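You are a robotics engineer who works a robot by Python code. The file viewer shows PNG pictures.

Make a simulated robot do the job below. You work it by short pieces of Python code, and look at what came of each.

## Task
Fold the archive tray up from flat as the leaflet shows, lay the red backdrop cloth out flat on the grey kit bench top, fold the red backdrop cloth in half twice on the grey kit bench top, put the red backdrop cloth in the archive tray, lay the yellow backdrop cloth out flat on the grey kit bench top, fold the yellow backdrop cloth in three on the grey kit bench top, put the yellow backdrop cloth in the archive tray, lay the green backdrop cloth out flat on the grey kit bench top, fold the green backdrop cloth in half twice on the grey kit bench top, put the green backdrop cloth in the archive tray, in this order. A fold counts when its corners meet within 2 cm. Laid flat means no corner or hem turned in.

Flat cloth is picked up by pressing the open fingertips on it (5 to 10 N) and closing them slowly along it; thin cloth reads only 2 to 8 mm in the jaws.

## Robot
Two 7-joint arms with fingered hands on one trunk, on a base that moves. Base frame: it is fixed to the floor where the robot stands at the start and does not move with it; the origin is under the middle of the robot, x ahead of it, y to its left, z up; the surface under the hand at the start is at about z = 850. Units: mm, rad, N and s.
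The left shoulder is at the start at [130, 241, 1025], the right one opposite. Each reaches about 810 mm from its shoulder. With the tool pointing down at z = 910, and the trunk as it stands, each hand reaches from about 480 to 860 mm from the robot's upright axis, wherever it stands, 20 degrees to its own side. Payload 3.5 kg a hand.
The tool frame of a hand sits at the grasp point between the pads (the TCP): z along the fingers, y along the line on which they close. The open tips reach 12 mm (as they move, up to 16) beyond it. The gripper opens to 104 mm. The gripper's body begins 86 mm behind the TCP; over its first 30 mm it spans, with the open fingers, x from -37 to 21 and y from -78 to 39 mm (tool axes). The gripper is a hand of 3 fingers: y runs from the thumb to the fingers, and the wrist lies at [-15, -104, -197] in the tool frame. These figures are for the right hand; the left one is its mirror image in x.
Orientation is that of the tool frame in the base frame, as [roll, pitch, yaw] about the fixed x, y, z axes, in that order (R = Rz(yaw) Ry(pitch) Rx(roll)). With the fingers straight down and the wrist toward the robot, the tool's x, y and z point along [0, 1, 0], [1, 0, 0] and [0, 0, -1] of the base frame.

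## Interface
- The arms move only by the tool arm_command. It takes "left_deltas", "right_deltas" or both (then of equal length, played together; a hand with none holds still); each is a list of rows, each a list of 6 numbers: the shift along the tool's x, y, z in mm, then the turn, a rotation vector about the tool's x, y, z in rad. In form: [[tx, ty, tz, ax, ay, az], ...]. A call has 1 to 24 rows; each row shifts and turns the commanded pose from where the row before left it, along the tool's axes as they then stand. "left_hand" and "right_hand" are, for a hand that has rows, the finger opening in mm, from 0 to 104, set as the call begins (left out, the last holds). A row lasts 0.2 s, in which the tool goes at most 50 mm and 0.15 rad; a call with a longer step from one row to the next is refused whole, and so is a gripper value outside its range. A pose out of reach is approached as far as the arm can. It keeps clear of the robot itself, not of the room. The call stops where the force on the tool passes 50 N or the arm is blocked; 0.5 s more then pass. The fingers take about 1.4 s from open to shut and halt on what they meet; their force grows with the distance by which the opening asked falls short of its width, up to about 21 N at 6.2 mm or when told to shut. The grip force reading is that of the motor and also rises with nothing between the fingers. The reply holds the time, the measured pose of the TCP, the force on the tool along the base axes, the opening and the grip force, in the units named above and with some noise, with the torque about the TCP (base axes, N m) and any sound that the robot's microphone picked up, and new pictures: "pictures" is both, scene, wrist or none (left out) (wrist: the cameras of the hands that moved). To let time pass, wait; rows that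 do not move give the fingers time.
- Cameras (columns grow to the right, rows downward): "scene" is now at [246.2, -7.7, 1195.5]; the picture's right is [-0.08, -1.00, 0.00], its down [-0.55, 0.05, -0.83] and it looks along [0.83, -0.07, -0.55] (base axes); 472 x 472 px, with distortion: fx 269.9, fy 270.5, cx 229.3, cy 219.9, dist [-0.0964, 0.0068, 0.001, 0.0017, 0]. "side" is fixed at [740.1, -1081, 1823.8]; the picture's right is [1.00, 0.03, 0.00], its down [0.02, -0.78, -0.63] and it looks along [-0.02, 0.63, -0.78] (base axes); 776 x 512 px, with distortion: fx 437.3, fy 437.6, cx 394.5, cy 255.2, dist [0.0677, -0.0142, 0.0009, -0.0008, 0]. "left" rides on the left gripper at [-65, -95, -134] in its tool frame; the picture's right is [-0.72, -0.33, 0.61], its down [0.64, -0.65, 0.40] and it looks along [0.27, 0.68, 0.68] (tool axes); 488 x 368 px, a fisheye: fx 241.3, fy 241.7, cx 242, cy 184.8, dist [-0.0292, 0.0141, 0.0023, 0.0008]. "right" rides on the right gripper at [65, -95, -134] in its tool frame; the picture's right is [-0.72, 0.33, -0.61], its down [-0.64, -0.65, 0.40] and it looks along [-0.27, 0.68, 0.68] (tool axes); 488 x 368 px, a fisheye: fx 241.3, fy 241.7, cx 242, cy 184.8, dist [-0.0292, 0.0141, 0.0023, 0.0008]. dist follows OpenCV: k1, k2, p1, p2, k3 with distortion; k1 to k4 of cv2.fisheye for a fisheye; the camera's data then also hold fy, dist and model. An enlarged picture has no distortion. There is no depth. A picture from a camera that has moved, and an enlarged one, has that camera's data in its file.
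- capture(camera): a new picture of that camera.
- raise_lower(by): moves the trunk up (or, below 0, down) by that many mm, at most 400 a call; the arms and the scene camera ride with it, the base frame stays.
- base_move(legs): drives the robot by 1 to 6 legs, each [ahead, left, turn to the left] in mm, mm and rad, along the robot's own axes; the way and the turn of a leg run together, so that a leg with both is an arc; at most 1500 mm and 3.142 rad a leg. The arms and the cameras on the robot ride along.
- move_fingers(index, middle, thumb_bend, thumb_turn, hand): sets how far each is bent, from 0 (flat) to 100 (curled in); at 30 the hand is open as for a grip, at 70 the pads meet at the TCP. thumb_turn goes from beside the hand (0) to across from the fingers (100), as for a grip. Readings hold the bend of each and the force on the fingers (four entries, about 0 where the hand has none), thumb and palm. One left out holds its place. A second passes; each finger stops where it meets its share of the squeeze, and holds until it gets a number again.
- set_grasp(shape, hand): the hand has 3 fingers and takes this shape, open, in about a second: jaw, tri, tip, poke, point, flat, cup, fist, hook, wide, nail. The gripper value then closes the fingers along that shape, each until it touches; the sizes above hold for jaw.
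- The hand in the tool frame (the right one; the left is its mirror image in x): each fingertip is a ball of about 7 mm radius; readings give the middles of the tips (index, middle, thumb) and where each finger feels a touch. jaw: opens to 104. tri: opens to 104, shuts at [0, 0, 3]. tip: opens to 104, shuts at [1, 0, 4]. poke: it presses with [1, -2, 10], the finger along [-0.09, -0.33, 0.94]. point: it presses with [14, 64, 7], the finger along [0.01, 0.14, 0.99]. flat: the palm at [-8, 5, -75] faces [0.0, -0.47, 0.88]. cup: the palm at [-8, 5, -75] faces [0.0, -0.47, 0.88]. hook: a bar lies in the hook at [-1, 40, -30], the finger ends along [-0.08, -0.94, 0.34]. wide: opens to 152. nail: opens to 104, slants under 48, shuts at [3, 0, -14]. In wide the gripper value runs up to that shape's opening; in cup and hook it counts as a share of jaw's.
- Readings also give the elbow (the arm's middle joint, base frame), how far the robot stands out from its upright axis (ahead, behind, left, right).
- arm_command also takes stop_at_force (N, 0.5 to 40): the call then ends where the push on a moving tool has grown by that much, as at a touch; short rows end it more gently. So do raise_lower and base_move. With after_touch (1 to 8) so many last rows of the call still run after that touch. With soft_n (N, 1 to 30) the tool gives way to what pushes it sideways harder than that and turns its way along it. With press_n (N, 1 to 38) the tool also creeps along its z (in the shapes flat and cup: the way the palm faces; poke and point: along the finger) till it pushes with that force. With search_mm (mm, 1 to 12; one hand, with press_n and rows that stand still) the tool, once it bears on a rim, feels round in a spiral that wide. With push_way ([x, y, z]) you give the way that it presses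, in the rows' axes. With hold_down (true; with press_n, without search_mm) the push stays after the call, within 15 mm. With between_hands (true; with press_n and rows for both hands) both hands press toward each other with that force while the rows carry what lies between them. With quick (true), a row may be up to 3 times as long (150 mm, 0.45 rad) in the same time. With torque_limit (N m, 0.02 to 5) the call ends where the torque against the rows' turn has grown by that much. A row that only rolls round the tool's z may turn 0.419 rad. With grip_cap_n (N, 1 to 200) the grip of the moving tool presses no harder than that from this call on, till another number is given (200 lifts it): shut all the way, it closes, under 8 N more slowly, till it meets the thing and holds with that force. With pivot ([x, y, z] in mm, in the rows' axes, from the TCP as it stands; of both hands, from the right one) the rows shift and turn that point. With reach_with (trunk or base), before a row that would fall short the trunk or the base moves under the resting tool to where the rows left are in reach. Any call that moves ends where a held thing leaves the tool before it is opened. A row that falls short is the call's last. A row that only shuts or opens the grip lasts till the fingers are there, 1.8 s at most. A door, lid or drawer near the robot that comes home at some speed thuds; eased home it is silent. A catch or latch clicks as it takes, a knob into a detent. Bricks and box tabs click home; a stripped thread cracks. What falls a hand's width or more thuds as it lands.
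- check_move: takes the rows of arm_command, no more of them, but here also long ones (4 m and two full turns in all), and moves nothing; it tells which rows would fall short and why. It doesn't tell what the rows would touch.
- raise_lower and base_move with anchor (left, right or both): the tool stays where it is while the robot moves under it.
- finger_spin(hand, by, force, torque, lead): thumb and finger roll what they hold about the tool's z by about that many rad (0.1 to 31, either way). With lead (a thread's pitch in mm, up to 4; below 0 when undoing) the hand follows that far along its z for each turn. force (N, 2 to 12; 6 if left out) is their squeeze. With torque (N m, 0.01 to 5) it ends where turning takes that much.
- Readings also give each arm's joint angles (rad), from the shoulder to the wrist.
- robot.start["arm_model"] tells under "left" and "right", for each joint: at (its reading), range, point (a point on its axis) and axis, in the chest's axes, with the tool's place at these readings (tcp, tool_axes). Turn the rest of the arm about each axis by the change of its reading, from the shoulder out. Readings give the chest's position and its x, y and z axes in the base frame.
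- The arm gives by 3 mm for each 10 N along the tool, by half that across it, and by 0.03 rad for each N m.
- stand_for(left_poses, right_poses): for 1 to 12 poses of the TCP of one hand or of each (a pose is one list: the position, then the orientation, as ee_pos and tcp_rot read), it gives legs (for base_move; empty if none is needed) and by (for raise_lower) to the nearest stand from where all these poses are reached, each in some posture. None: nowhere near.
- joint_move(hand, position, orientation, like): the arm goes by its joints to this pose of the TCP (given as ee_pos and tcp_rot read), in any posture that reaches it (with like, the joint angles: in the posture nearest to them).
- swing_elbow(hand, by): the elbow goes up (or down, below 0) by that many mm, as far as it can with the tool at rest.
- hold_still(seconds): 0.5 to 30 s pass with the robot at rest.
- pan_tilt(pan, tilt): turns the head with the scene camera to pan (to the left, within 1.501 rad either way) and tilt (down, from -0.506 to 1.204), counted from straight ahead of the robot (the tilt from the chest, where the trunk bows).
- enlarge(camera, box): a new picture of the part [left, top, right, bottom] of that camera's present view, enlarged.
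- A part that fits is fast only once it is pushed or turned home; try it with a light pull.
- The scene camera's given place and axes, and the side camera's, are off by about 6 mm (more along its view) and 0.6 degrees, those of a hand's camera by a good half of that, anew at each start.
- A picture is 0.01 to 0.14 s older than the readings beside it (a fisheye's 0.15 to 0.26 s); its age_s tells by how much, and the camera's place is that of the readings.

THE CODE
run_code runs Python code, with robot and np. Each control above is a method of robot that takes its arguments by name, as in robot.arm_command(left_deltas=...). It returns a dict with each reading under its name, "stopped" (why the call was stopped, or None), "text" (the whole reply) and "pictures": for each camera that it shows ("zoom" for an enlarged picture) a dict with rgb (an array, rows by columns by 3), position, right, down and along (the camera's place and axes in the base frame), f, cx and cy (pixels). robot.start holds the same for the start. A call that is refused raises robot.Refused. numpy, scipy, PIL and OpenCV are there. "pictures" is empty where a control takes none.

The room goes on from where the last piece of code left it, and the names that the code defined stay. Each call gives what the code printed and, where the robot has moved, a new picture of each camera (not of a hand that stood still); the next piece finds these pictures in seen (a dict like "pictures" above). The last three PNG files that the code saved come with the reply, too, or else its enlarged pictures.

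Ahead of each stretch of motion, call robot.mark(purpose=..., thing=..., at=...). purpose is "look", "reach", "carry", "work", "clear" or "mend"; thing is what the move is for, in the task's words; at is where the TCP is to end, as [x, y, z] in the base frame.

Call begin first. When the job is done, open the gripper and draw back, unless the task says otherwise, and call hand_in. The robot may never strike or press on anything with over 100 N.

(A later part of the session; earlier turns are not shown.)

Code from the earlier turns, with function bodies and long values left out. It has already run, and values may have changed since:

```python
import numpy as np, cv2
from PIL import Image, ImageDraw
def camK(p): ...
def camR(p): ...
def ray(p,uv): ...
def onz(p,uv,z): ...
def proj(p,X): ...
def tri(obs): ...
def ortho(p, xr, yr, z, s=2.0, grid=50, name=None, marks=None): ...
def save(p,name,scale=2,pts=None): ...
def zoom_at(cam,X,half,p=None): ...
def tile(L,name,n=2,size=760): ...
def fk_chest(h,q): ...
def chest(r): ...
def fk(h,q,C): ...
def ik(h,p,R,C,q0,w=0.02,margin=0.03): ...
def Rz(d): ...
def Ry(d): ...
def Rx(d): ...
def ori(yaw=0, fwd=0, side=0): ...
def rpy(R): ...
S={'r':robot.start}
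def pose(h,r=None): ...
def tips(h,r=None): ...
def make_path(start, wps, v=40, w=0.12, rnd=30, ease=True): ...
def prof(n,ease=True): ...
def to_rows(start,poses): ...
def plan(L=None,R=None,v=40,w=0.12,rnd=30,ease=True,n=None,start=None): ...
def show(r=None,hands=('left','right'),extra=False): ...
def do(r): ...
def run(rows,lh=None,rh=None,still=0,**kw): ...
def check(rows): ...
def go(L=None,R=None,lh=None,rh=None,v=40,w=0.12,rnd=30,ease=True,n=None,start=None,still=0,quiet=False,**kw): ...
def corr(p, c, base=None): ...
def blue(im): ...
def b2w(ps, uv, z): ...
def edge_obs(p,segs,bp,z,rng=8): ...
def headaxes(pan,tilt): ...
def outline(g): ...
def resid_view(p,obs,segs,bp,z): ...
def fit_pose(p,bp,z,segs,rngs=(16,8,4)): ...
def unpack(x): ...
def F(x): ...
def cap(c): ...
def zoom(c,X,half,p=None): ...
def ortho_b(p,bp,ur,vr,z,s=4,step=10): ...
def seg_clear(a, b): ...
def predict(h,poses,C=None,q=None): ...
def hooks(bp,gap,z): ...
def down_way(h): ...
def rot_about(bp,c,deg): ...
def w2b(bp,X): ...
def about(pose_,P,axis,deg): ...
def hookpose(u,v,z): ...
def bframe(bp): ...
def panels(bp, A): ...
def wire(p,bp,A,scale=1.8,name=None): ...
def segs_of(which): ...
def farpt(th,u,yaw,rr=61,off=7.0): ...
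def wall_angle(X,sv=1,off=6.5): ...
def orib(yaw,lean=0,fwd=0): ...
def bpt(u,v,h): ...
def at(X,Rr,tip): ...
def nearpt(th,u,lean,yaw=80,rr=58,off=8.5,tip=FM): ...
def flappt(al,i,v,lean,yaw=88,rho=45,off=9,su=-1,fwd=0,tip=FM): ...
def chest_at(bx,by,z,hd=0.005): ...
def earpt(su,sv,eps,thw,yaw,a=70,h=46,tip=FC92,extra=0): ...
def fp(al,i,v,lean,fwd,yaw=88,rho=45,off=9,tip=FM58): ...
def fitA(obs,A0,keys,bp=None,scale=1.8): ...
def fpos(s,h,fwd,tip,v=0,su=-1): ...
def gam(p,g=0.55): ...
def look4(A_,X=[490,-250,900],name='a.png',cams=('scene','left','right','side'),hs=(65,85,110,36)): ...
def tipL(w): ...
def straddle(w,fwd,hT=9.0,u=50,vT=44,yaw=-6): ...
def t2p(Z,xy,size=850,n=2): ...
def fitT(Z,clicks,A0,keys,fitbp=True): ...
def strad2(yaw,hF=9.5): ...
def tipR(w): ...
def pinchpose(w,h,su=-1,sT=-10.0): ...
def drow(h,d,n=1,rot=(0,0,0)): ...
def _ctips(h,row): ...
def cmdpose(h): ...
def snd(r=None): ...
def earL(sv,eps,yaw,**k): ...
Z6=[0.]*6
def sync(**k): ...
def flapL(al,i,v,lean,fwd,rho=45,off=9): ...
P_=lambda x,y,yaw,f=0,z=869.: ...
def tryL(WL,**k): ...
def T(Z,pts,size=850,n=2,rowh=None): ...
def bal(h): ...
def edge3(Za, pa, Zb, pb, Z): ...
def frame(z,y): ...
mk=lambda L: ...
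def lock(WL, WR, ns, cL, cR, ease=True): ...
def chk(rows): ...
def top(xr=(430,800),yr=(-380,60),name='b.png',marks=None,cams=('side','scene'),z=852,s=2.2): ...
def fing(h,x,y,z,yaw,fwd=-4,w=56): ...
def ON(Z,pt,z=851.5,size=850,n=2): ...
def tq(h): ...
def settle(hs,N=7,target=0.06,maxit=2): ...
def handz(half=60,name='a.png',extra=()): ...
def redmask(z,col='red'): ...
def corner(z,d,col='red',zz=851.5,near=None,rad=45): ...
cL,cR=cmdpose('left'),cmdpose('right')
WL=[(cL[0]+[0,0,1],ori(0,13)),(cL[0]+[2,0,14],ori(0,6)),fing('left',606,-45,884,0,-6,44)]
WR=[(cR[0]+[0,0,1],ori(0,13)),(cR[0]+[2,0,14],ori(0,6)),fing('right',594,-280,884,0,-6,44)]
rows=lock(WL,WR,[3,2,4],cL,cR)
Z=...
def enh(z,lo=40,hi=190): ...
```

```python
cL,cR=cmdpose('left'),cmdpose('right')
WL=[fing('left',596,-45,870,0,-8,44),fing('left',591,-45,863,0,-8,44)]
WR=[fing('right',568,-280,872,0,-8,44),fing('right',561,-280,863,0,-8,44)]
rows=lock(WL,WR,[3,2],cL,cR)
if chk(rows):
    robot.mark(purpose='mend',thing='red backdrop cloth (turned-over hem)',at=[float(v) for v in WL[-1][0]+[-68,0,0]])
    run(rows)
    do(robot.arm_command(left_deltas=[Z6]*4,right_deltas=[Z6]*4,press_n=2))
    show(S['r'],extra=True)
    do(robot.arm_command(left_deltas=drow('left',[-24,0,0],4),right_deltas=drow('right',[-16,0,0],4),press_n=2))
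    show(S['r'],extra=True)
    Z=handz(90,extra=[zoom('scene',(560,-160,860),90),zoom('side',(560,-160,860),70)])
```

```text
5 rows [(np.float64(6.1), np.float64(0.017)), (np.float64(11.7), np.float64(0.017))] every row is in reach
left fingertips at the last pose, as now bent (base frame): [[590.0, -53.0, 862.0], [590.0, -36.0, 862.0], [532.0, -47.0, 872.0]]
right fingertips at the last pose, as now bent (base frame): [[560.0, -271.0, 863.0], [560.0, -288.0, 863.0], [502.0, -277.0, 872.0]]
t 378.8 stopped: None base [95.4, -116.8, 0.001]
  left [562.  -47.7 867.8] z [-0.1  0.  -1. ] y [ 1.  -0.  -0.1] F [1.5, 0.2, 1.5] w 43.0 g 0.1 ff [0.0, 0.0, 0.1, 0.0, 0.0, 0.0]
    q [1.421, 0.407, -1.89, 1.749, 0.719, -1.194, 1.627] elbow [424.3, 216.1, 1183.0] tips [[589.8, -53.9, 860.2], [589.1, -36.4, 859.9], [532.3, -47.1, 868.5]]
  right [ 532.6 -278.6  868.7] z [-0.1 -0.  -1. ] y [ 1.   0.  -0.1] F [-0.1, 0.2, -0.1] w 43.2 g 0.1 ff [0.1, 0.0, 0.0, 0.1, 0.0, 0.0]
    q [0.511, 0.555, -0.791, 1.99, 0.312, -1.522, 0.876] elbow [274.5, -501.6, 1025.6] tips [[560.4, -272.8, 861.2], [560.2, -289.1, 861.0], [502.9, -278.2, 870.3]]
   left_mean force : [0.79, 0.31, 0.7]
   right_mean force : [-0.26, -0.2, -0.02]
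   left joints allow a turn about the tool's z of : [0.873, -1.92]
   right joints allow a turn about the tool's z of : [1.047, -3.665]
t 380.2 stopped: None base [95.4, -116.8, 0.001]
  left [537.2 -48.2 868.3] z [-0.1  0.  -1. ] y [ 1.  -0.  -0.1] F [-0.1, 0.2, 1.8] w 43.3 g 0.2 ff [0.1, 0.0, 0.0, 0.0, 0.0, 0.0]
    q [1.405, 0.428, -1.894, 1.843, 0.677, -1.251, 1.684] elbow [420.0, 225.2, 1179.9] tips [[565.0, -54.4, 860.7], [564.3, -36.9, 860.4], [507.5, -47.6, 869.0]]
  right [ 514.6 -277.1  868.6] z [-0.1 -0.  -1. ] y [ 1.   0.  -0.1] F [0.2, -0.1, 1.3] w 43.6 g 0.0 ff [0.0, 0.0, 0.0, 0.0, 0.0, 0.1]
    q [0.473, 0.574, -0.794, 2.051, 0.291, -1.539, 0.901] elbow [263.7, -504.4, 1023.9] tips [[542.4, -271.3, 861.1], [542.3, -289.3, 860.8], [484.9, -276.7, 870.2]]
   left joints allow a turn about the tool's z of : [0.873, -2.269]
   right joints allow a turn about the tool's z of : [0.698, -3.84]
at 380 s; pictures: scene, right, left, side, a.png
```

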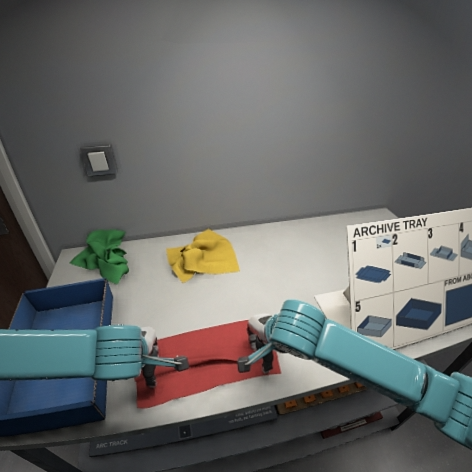

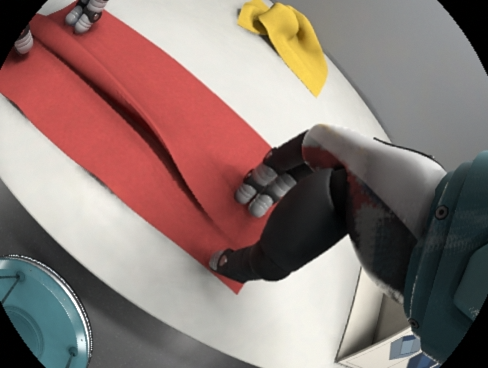

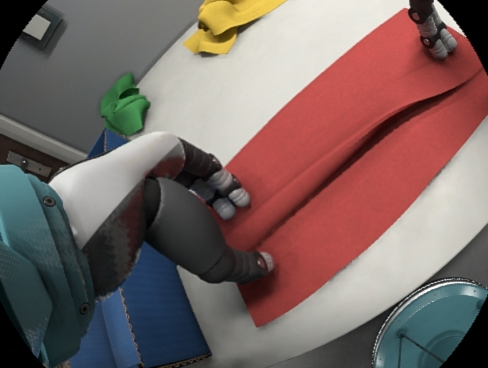

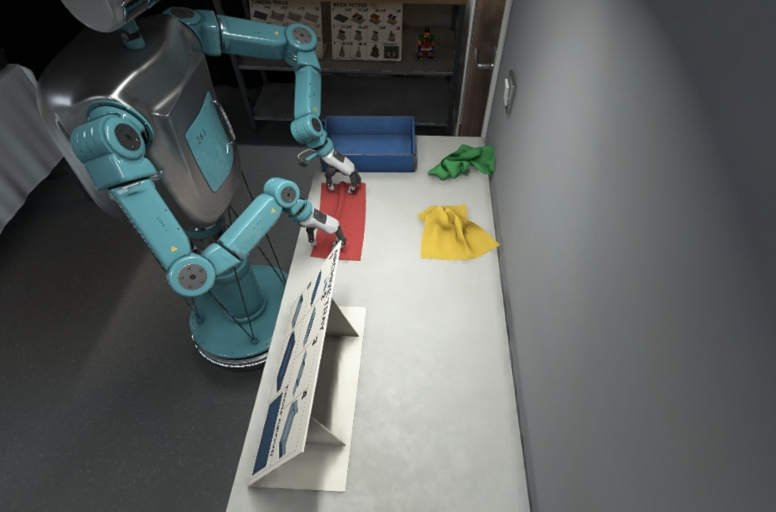

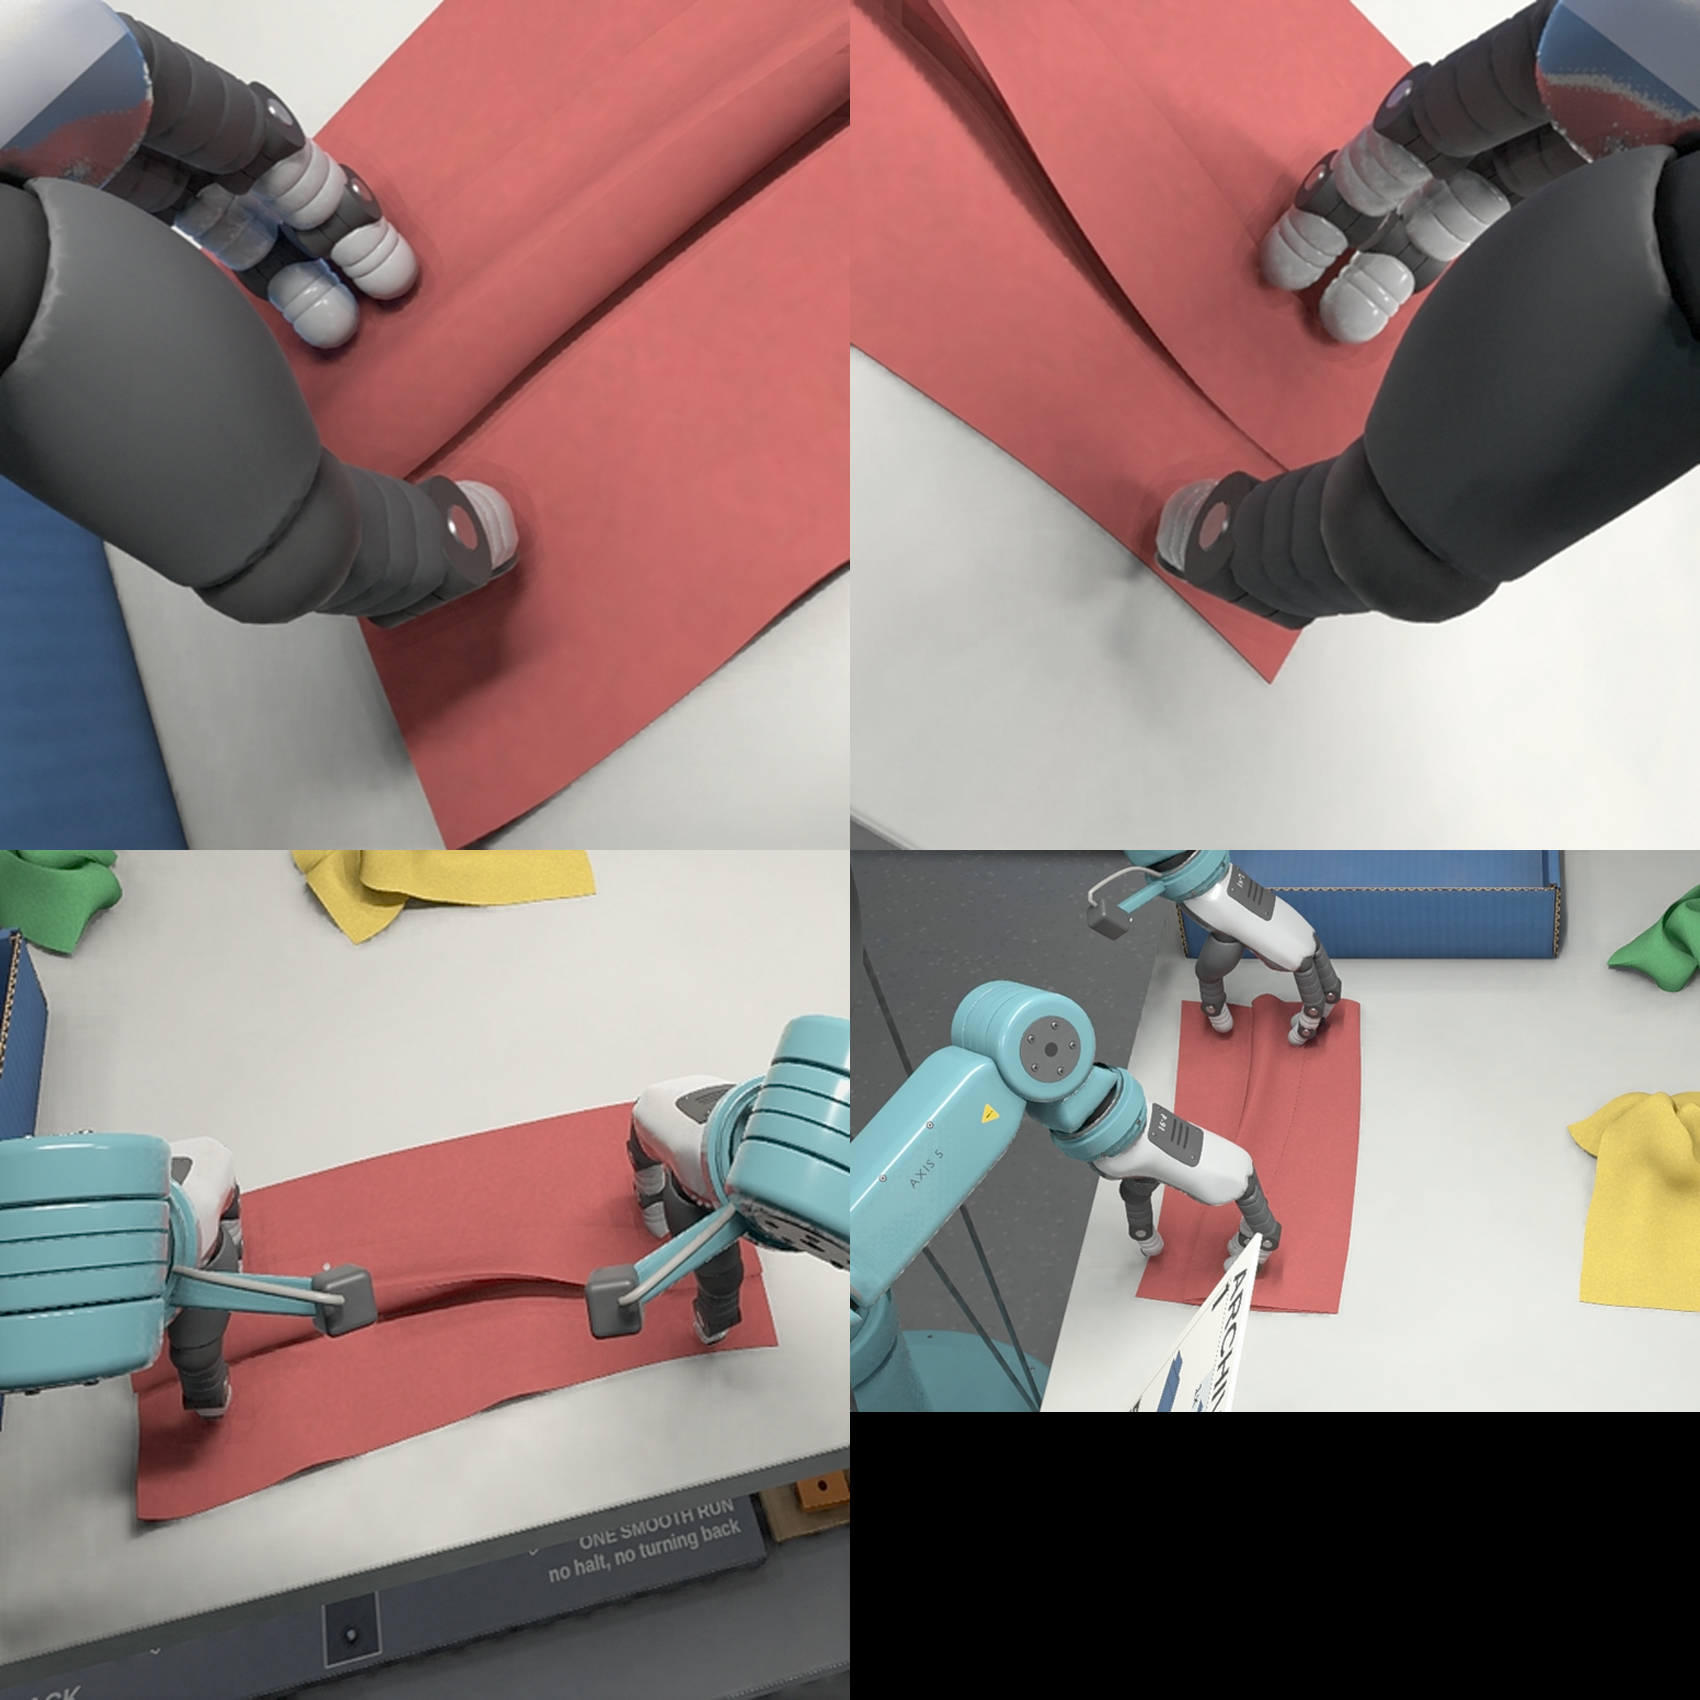

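```python
ZZ=top((440,660),(-340,20),z=854,s=3.2)
Z=[zoom('side',(545,-300,860),24),zoom('side',(545,-40,860),24),zoom('right',(540,-160,860),80),zoom('left',(540,-160,860),80)]
tile([z['rgb'] for z in Z],'a.png',2,850)
```

```text
at 380 s; pictures: a.png
```

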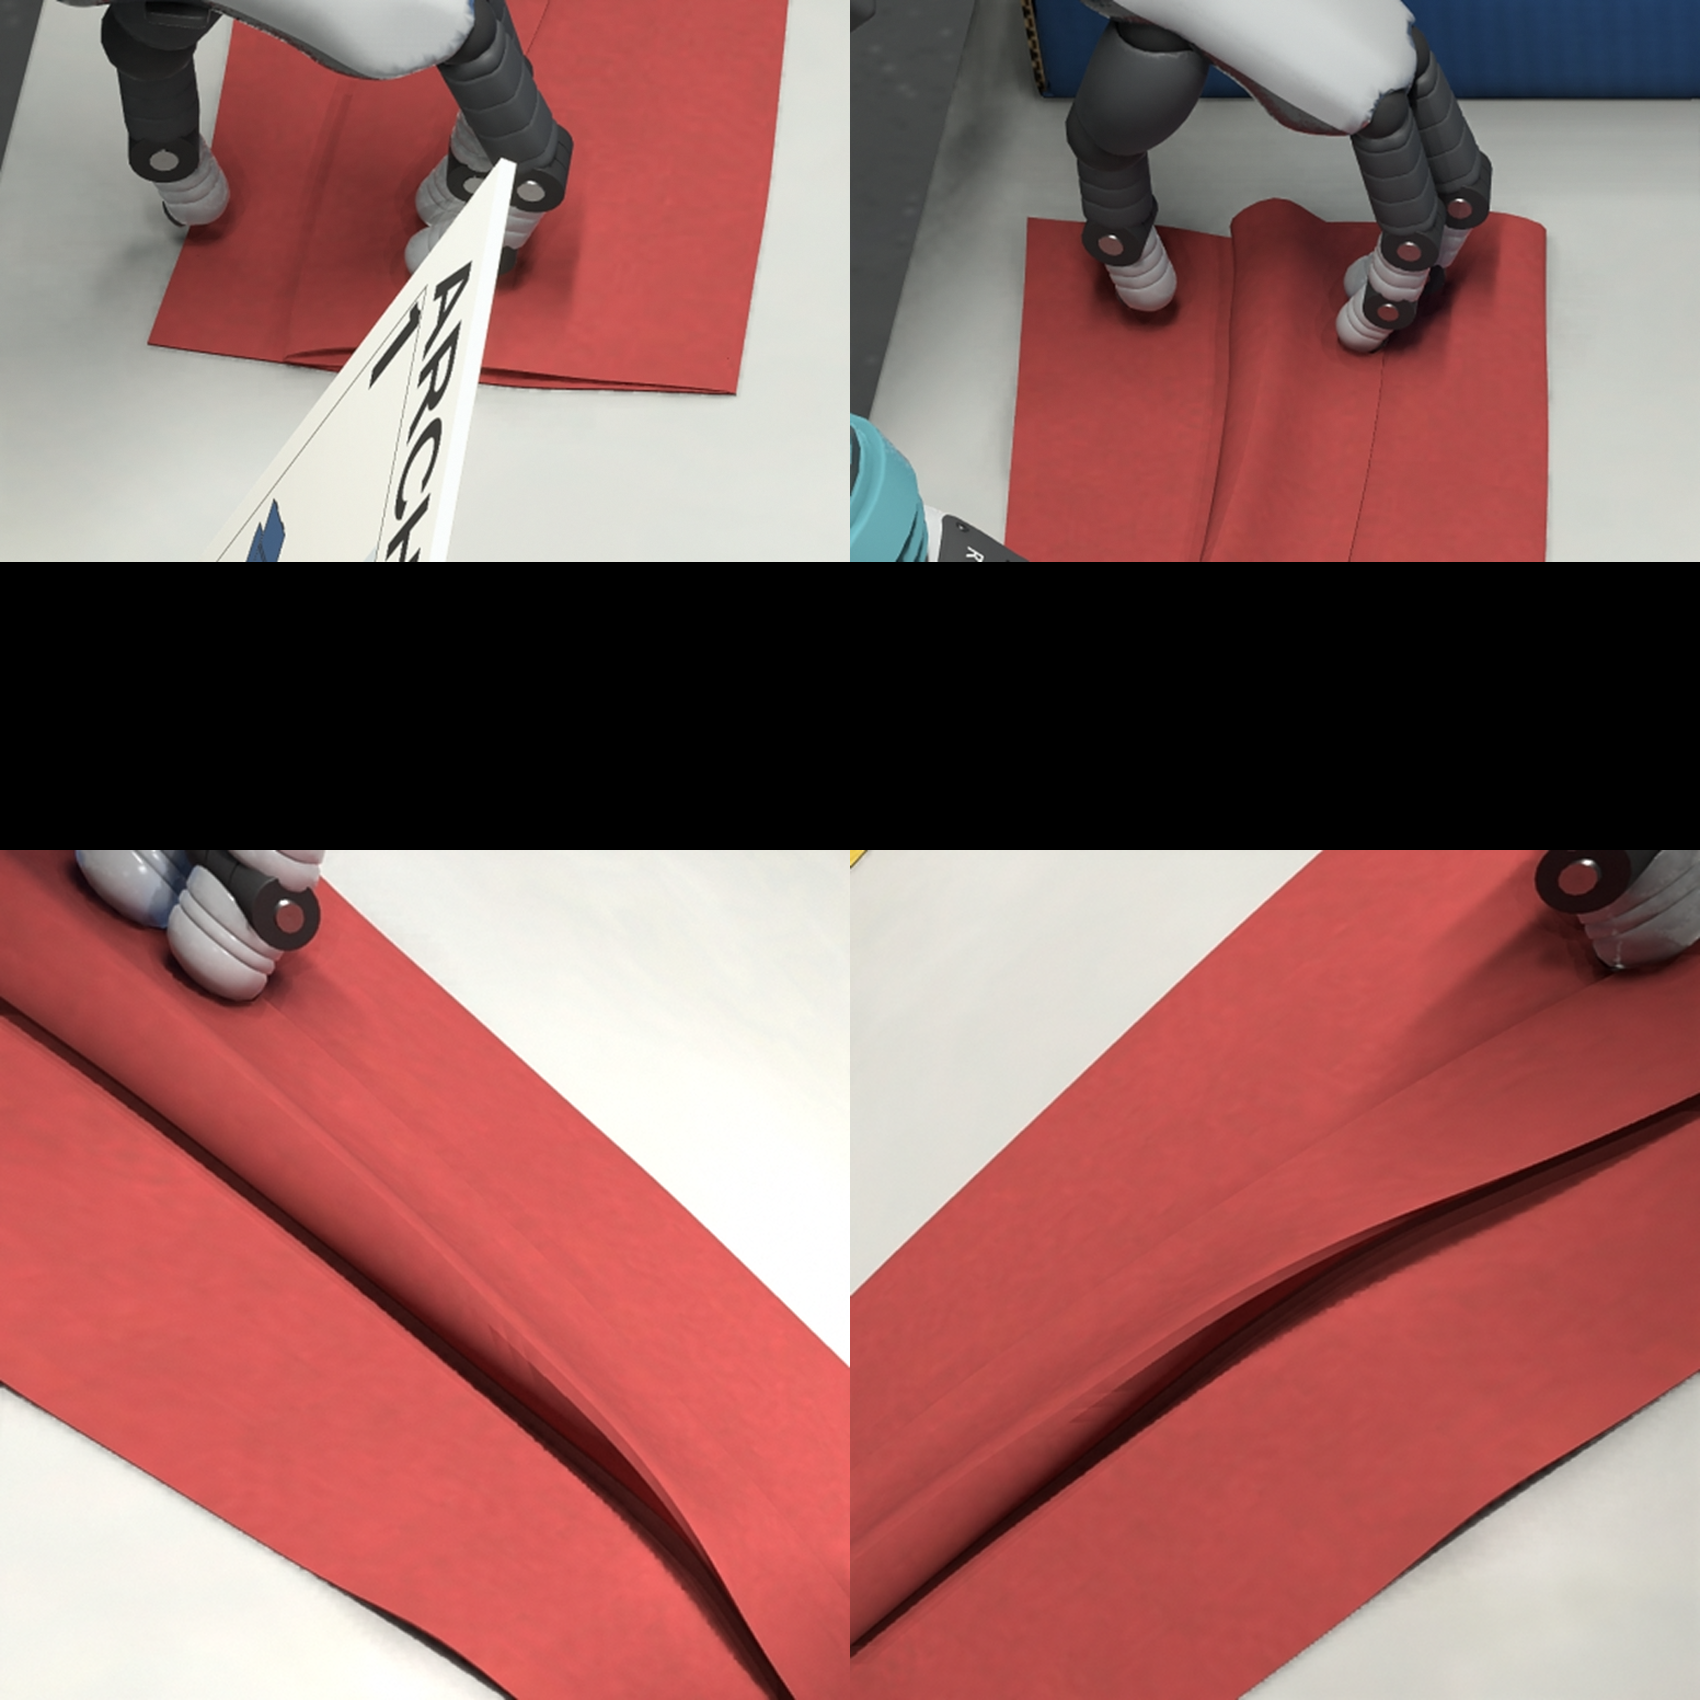

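```python
print('hem edge');
for p in [(548,5),(1350,560),(1383,355)]: ON(Z,p,855)
print('crest')
for p in [(284,360),(345,100),(1203,560),(1232,235)]: ON(Z,p,855)
print('fold')
for p in [(737,393),(785,10),(1546,232),(1547,555)]: ON(Z,p,852)
print('near')
for p in [(148,344),(1028,217)]: ON(Z,p,851)
print([S['r'][k] for k in S['r'] if 'fingertips' in k])
```

```text
hem edge
[ 563.9 -202.7  855. ]
[ 572.7 -138.9  855. ]
[574.5 -61.2 855. ]
crest
[ 511.7 -319.6  855. ]
[ 516.  -236.2  855. ]
[ 534.  -139.9  855. ]
[528.1 -14.2 855. ]
fold
[ 621.4 -324.5  852. ]
[ 624.2 -200.1  852. ]
[615.2  -7.4 852. ]
[ 624.1 -132.9  852. ]
near
[ 477.  -312.4  851. ]
[469.2  -3.9 851. ]
[[[-6.2, 28.6, 3.7], [11.3, 27.9, 4.1], [0.6, -29.5, 3.4]], [[5.7, 28.6, 3.6], [-12.3, 28.5, 4.0], [0.5, -29.6, 2.5]]]
at 380 s; pictures: none, as the robot has not moved
```

```python
do(robot.arm_command(left_deltas=drow('left',[-20,0,0],5),right_deltas=drow('right',[-22,0,0],5),press_n=1))
show(S['r'],extra=True)
Z=[zoom('side',(530,-300,860),24),zoom('side',(530,-40,860),24),zoom('right',(520,-200,860),110),zoom('left',(530,-120,860),110)]
tile([z['rgb'] for z in Z],'a.png',2,850)
```

```text
t 381.6 stopped: None base [95.4, -116.8, 0.001]
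  left [517.  -47.3 868. ] z [-0.1  0.  -1. ] y [ 1.  -0.  -0.1] F [0.7, -0.7, 0.8] w 43.8 g 0.2 ff [0.0, 0.0, 0.0, 0.0, 0.1, 0.0]
    q [1.389, 0.442, -1.899, 1.913, 0.646, -1.297, 1.73] elbow [417.1, 232.0, 1176.9] tips [[544.8, -53.5, 860.4], [545.1, -36.4, 861.4], [487.3, -46.7, 868.7]]
  right [ 493.3 -277.4  867.8] z [-0.1 -0.  -1. ] y [ 1.   0.  -0.1] F [0.3, 0.9, -0.2] w 44.1 g 0.0 ff [0.0, 0.0, 0.1, 0.1, 0.0, 0.1]
    q [0.422, 0.6, -0.801, 2.129, 0.264, -1.562, 0.932] elbow [250.8, -508.9, 1017.1] tips [[521.1, -271.6, 860.3], [522.8, -288.8, 860.7], [463.6, -277.0, 869.4]]
   left joints allow a turn about the tool's z of : [1.047, -1.92]
   right joints allow a turn about the tool's z of : [0.698, -4.014]
at 382 s; pictures: scene, right, left, side, a.png
```

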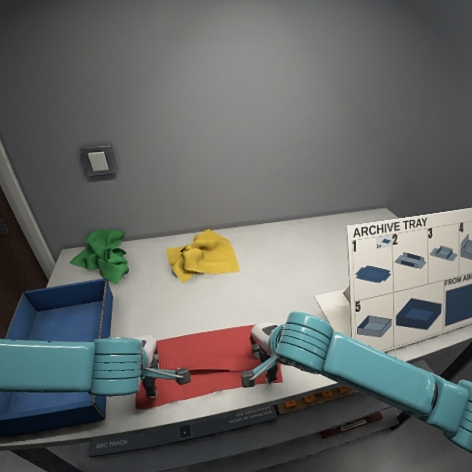

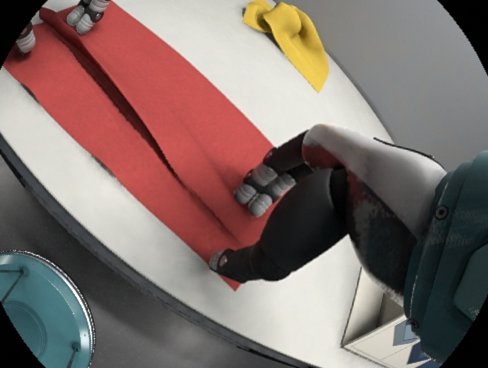

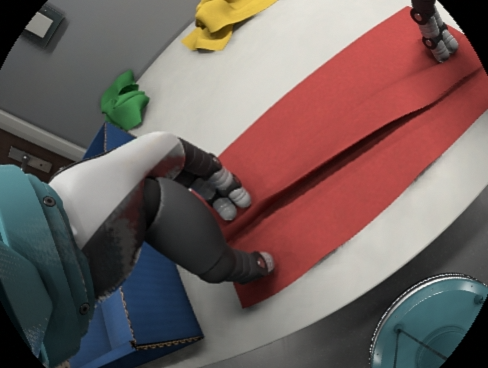

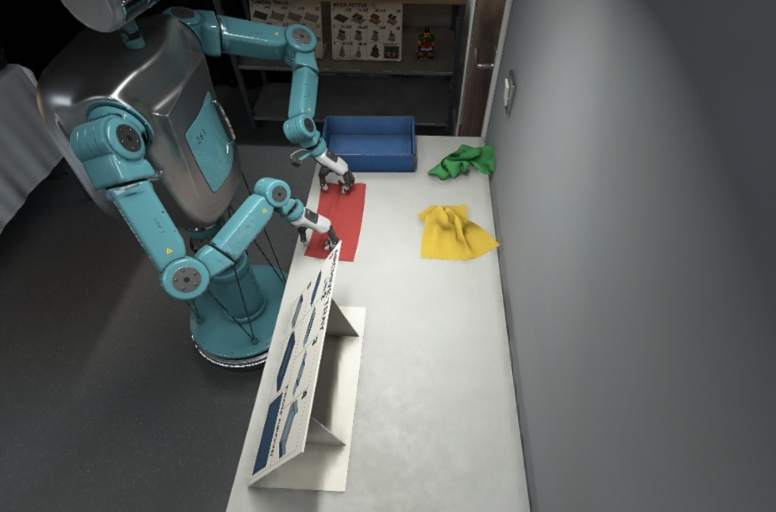

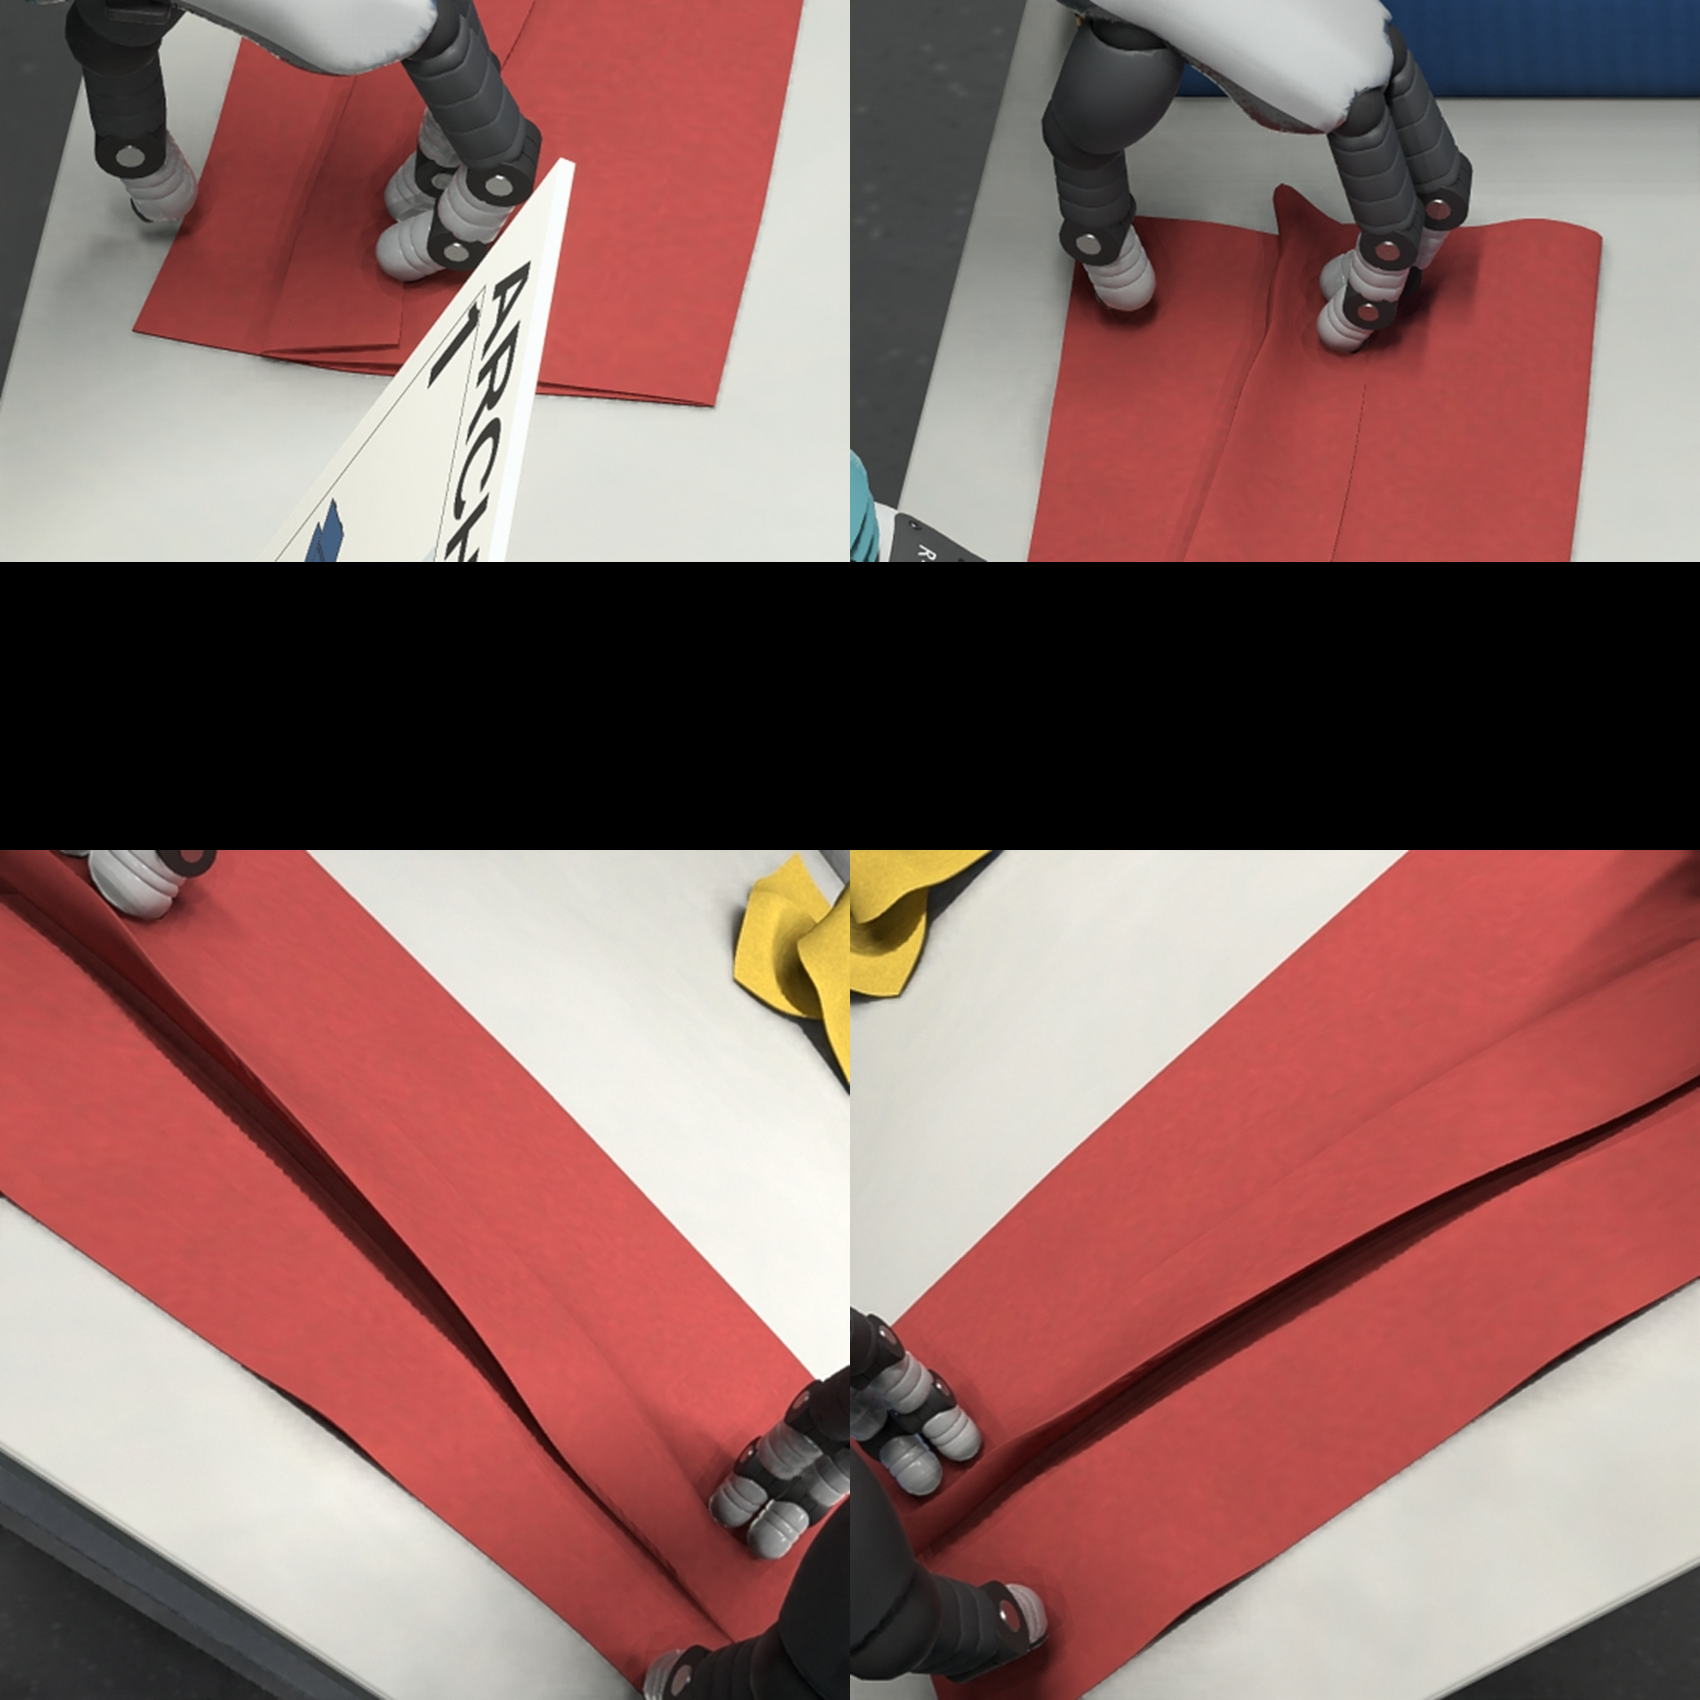

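```python
cL=cmdpose('left')
WL=[fing('left',535,-45,863.0,0,-8,44),fing('left',520,-45,865.5,0,-8,44),fing('left',495,-45,867,0,-8,44),fing('left',480,-45,872,0,-8,44)]
rows=lock(WL,None,[2,2,2,2],cL,None)
if chk(rows):
    run(rows)
    show(S['r'],extra=True)
    Z=[zoom('side',(520,-160,860),50),zoom('scene',(510,-160,860),90),zoom('right',(520,-200,860),110),zoom('left',(520,-80,860),120)]
    tile([z['rgb'] for z in Z],'a.png',2,850)
```

```text
8 rows [(np.float64(12.5), np.float64(0.0))] every row is in reach
left fingertips at the last pose, as now bent (base frame): [[479.0, -53.0, 872.0], [479.0, -36.0, 873.0], [421.0, -47.0, 881.0]]
t 383.8 stopped: None base [95.4, -116.8, 0.001]
  left [450.6 -47.2 879.6] z [-0.1  0.  -1. ] y [ 1.  -0.  -0.1] F [0.9, -0.5, 0.3] w 43.4 g 0.2 ff [0.0, 0.0, 0.0, 0.0, 0.0, 0.0]
    q [1.36, 0.461, -1.922, 2.155, 0.574, -1.478, 1.88] elbow [409.3, 233.3, 1166.0] tips [[478.4, -53.4, 871.9], [478.7, -36.3, 873.0], [420.9, -46.6, 880.3]]
  right [ 493.5 -277.4  867.8] z [-0.1 -0.  -1. ] y [ 1.   0.  -0.1] F [-0.2, -0.2, 0.2] w 44.1 g 0.0 ff [0.0, 0.1, 0.0, 0.1, 0.0, 0.1]
    q [0.422, 0.6, -0.801, 2.128, 0.264, -1.562, 0.93] elbow [250.8, -508.9, 1017.1] tips [[521.3, -271.6, 860.3], [521.5, -287.8, 859.5], [463.8, -277.0, 869.4]]
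   left joints allow a turn about the tool's z of : [1.222, -1.396]
at 384 s; pictures: scene, left, side, a.png
```

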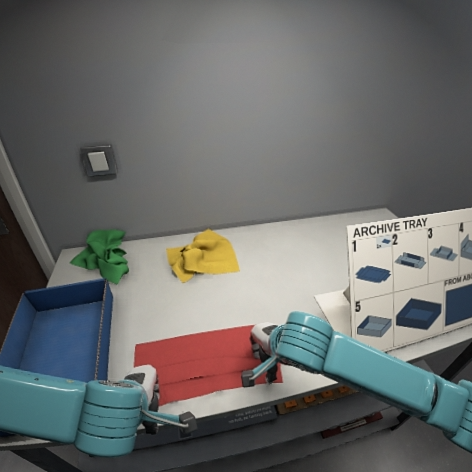

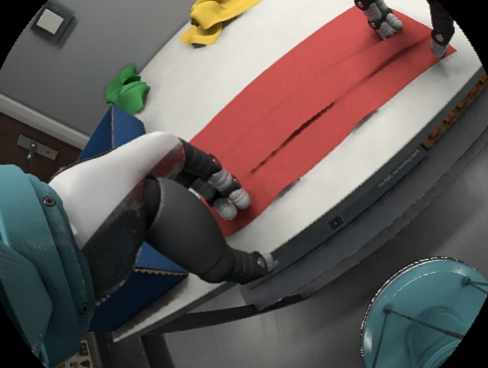

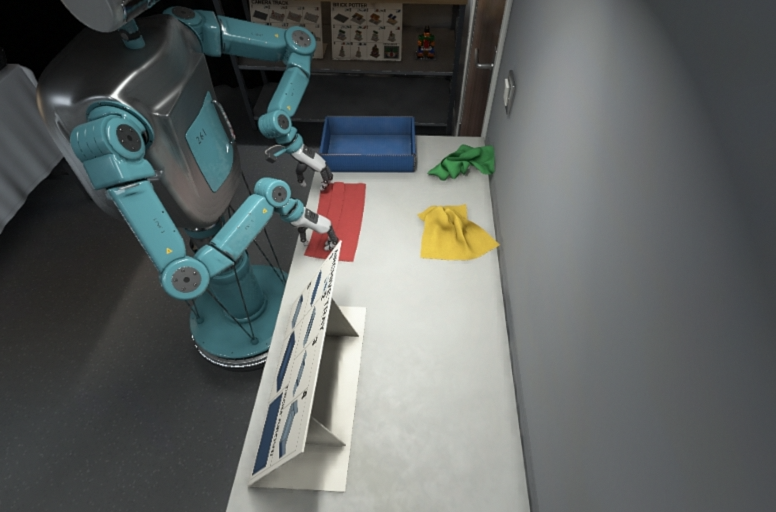

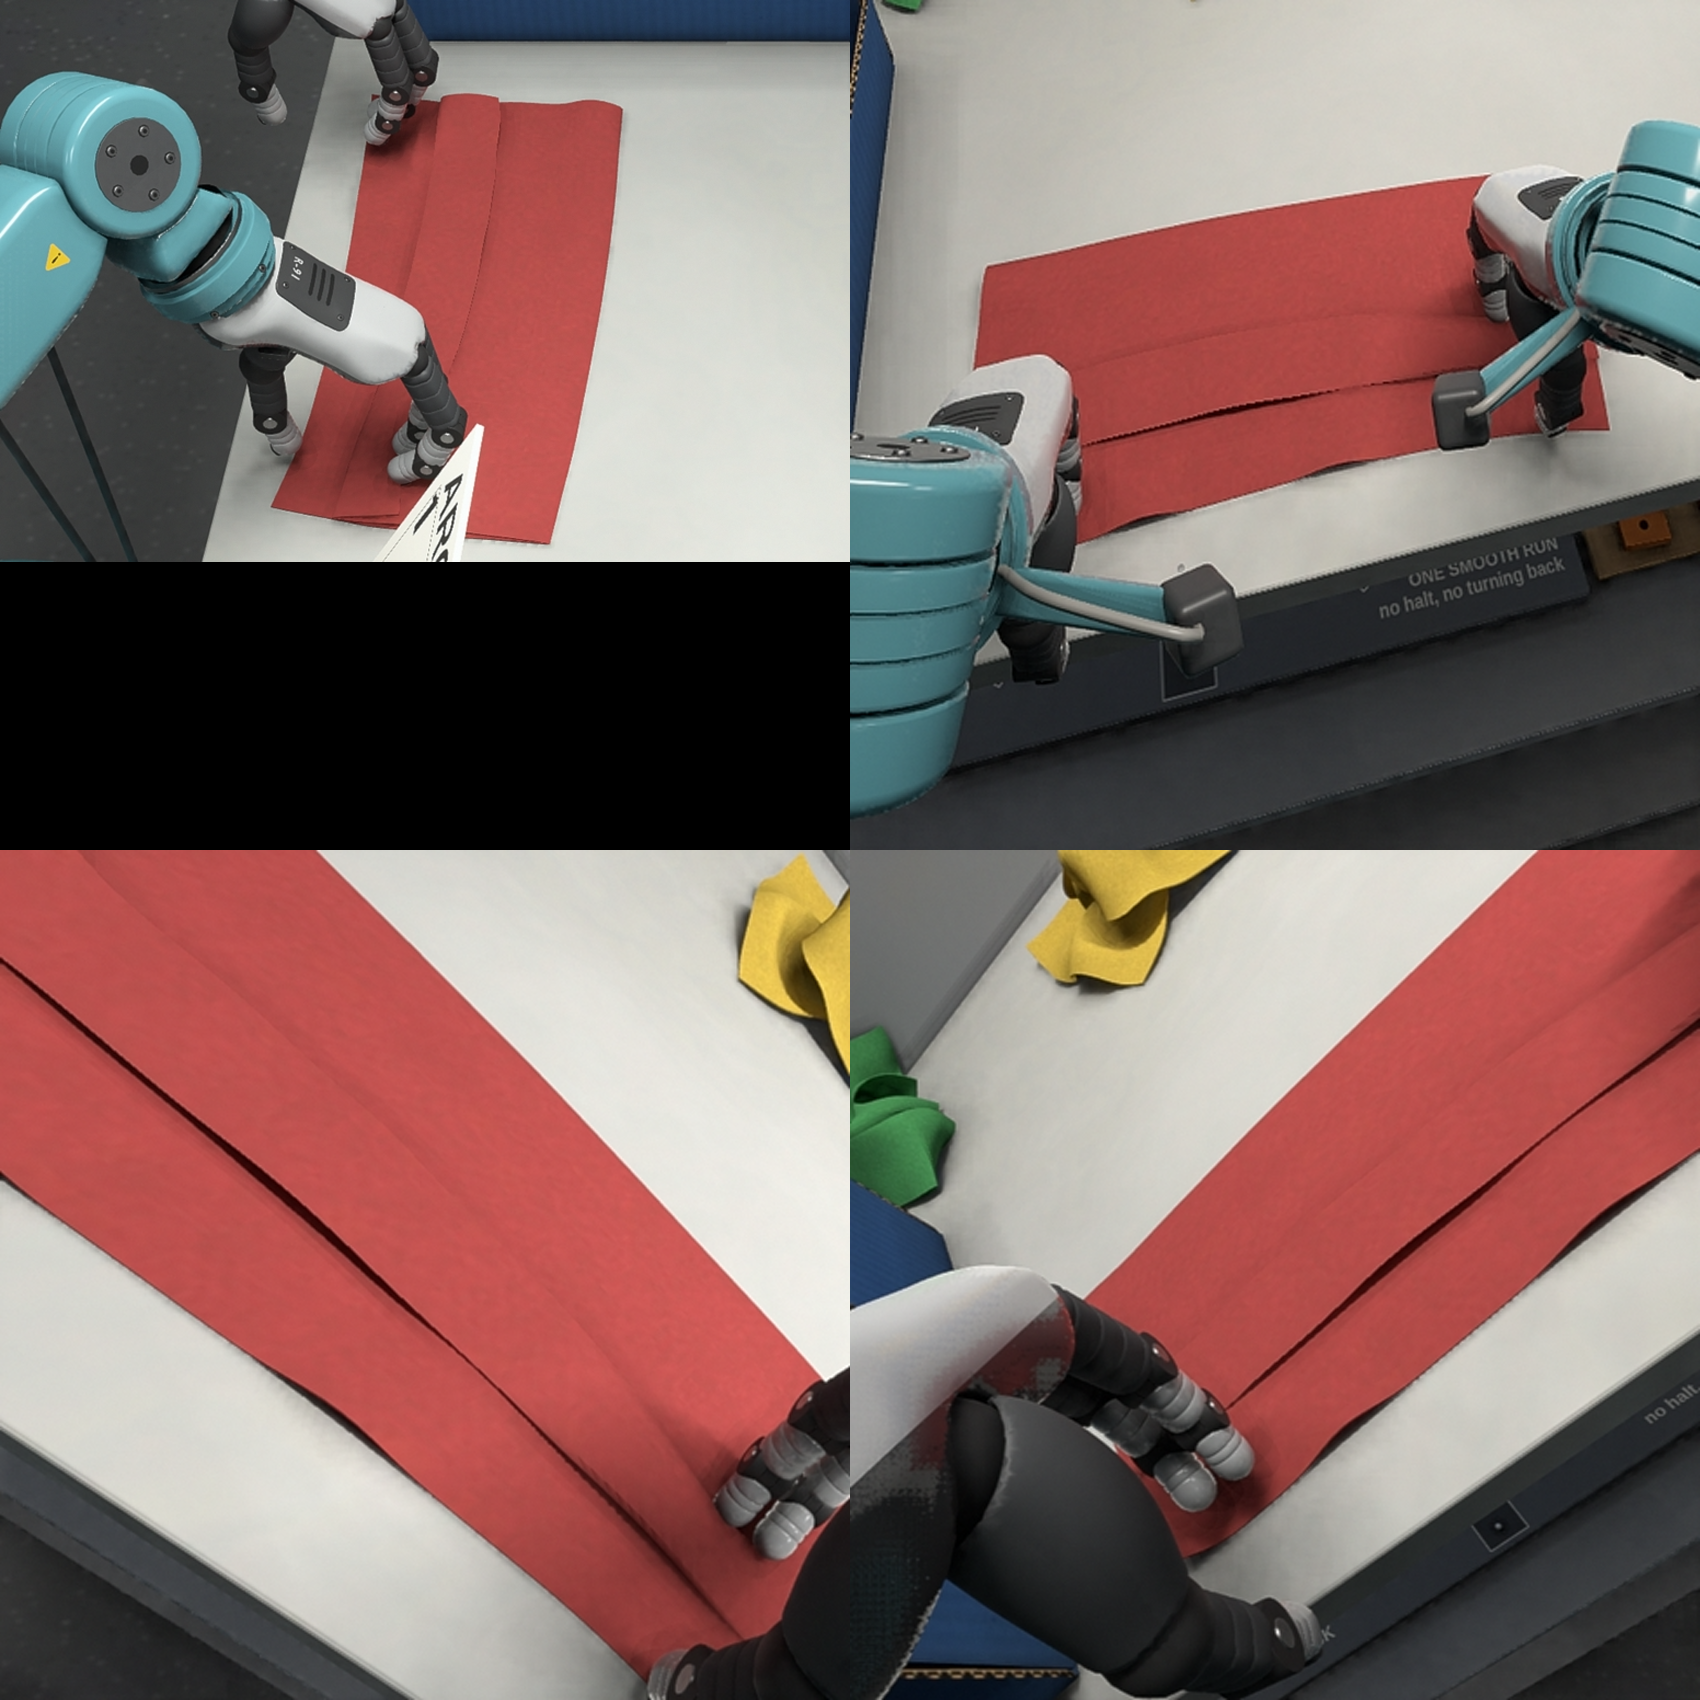

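```python
print('hem edge');
for p in [(400,515),(452,365),(490,205),(498,98)]: ON(Z,p,854)
print('crest')
for p in [(333,516),(410,260),(440,98)]: ON(Z,p,854)
print('fold')
for p in [(550,543),(560,495),(590,340),(612,220),(620,135),(622,107)]: ON(Z,p,852)
print('fold, scene')
for p in [(986,266),(1040,256),(1250,210),(1480,176)]: ON(Z,p,852)
print('near')
for p in [(271,507),(372,95),(1610,430)]: ON(Z,p,851)
print(tipL(52),tipR(52))
```

```text
hem edge
[ 524.9 -314.4  854. ]
[ 539.8 -212.9  854. ]
[547.6 -92.8 854. ]
[543.3  -4.7 854. ]
crest
[ 491.3 -315.9  854. ]
[ 508.1 -136.5  854. ]
[509.6  -5.6 854. ]
fold
[ 601.6 -328.6  852. ]
[ 604.  -297.8  852. ]
[ 611.  -191.3  852. ]
[ 616.3 -100.8  852. ]
[616. -32. 852.]
[615.5  -8.3 852. ]
fold, scene
[615.6  -8.8 852. ]
[614.5 -37.4 852. ]
[ 614.4 -153.8  852. ]
[ 603.8 -288.5  852. ]
near
[ 458.4 -308.6  851. ]
[468.9  -0.7 851. ]
[ 457.3 -307.2  851. ]
(array([  0.5, -33.3,   2.6]), array([ 2.7, 33.3,  3.7])) (array([  0. , -33.3,   2.6]), array([-2.7, 33. ,  3.7]))
at 384 s; pictures: none, as the robot has not moved
```

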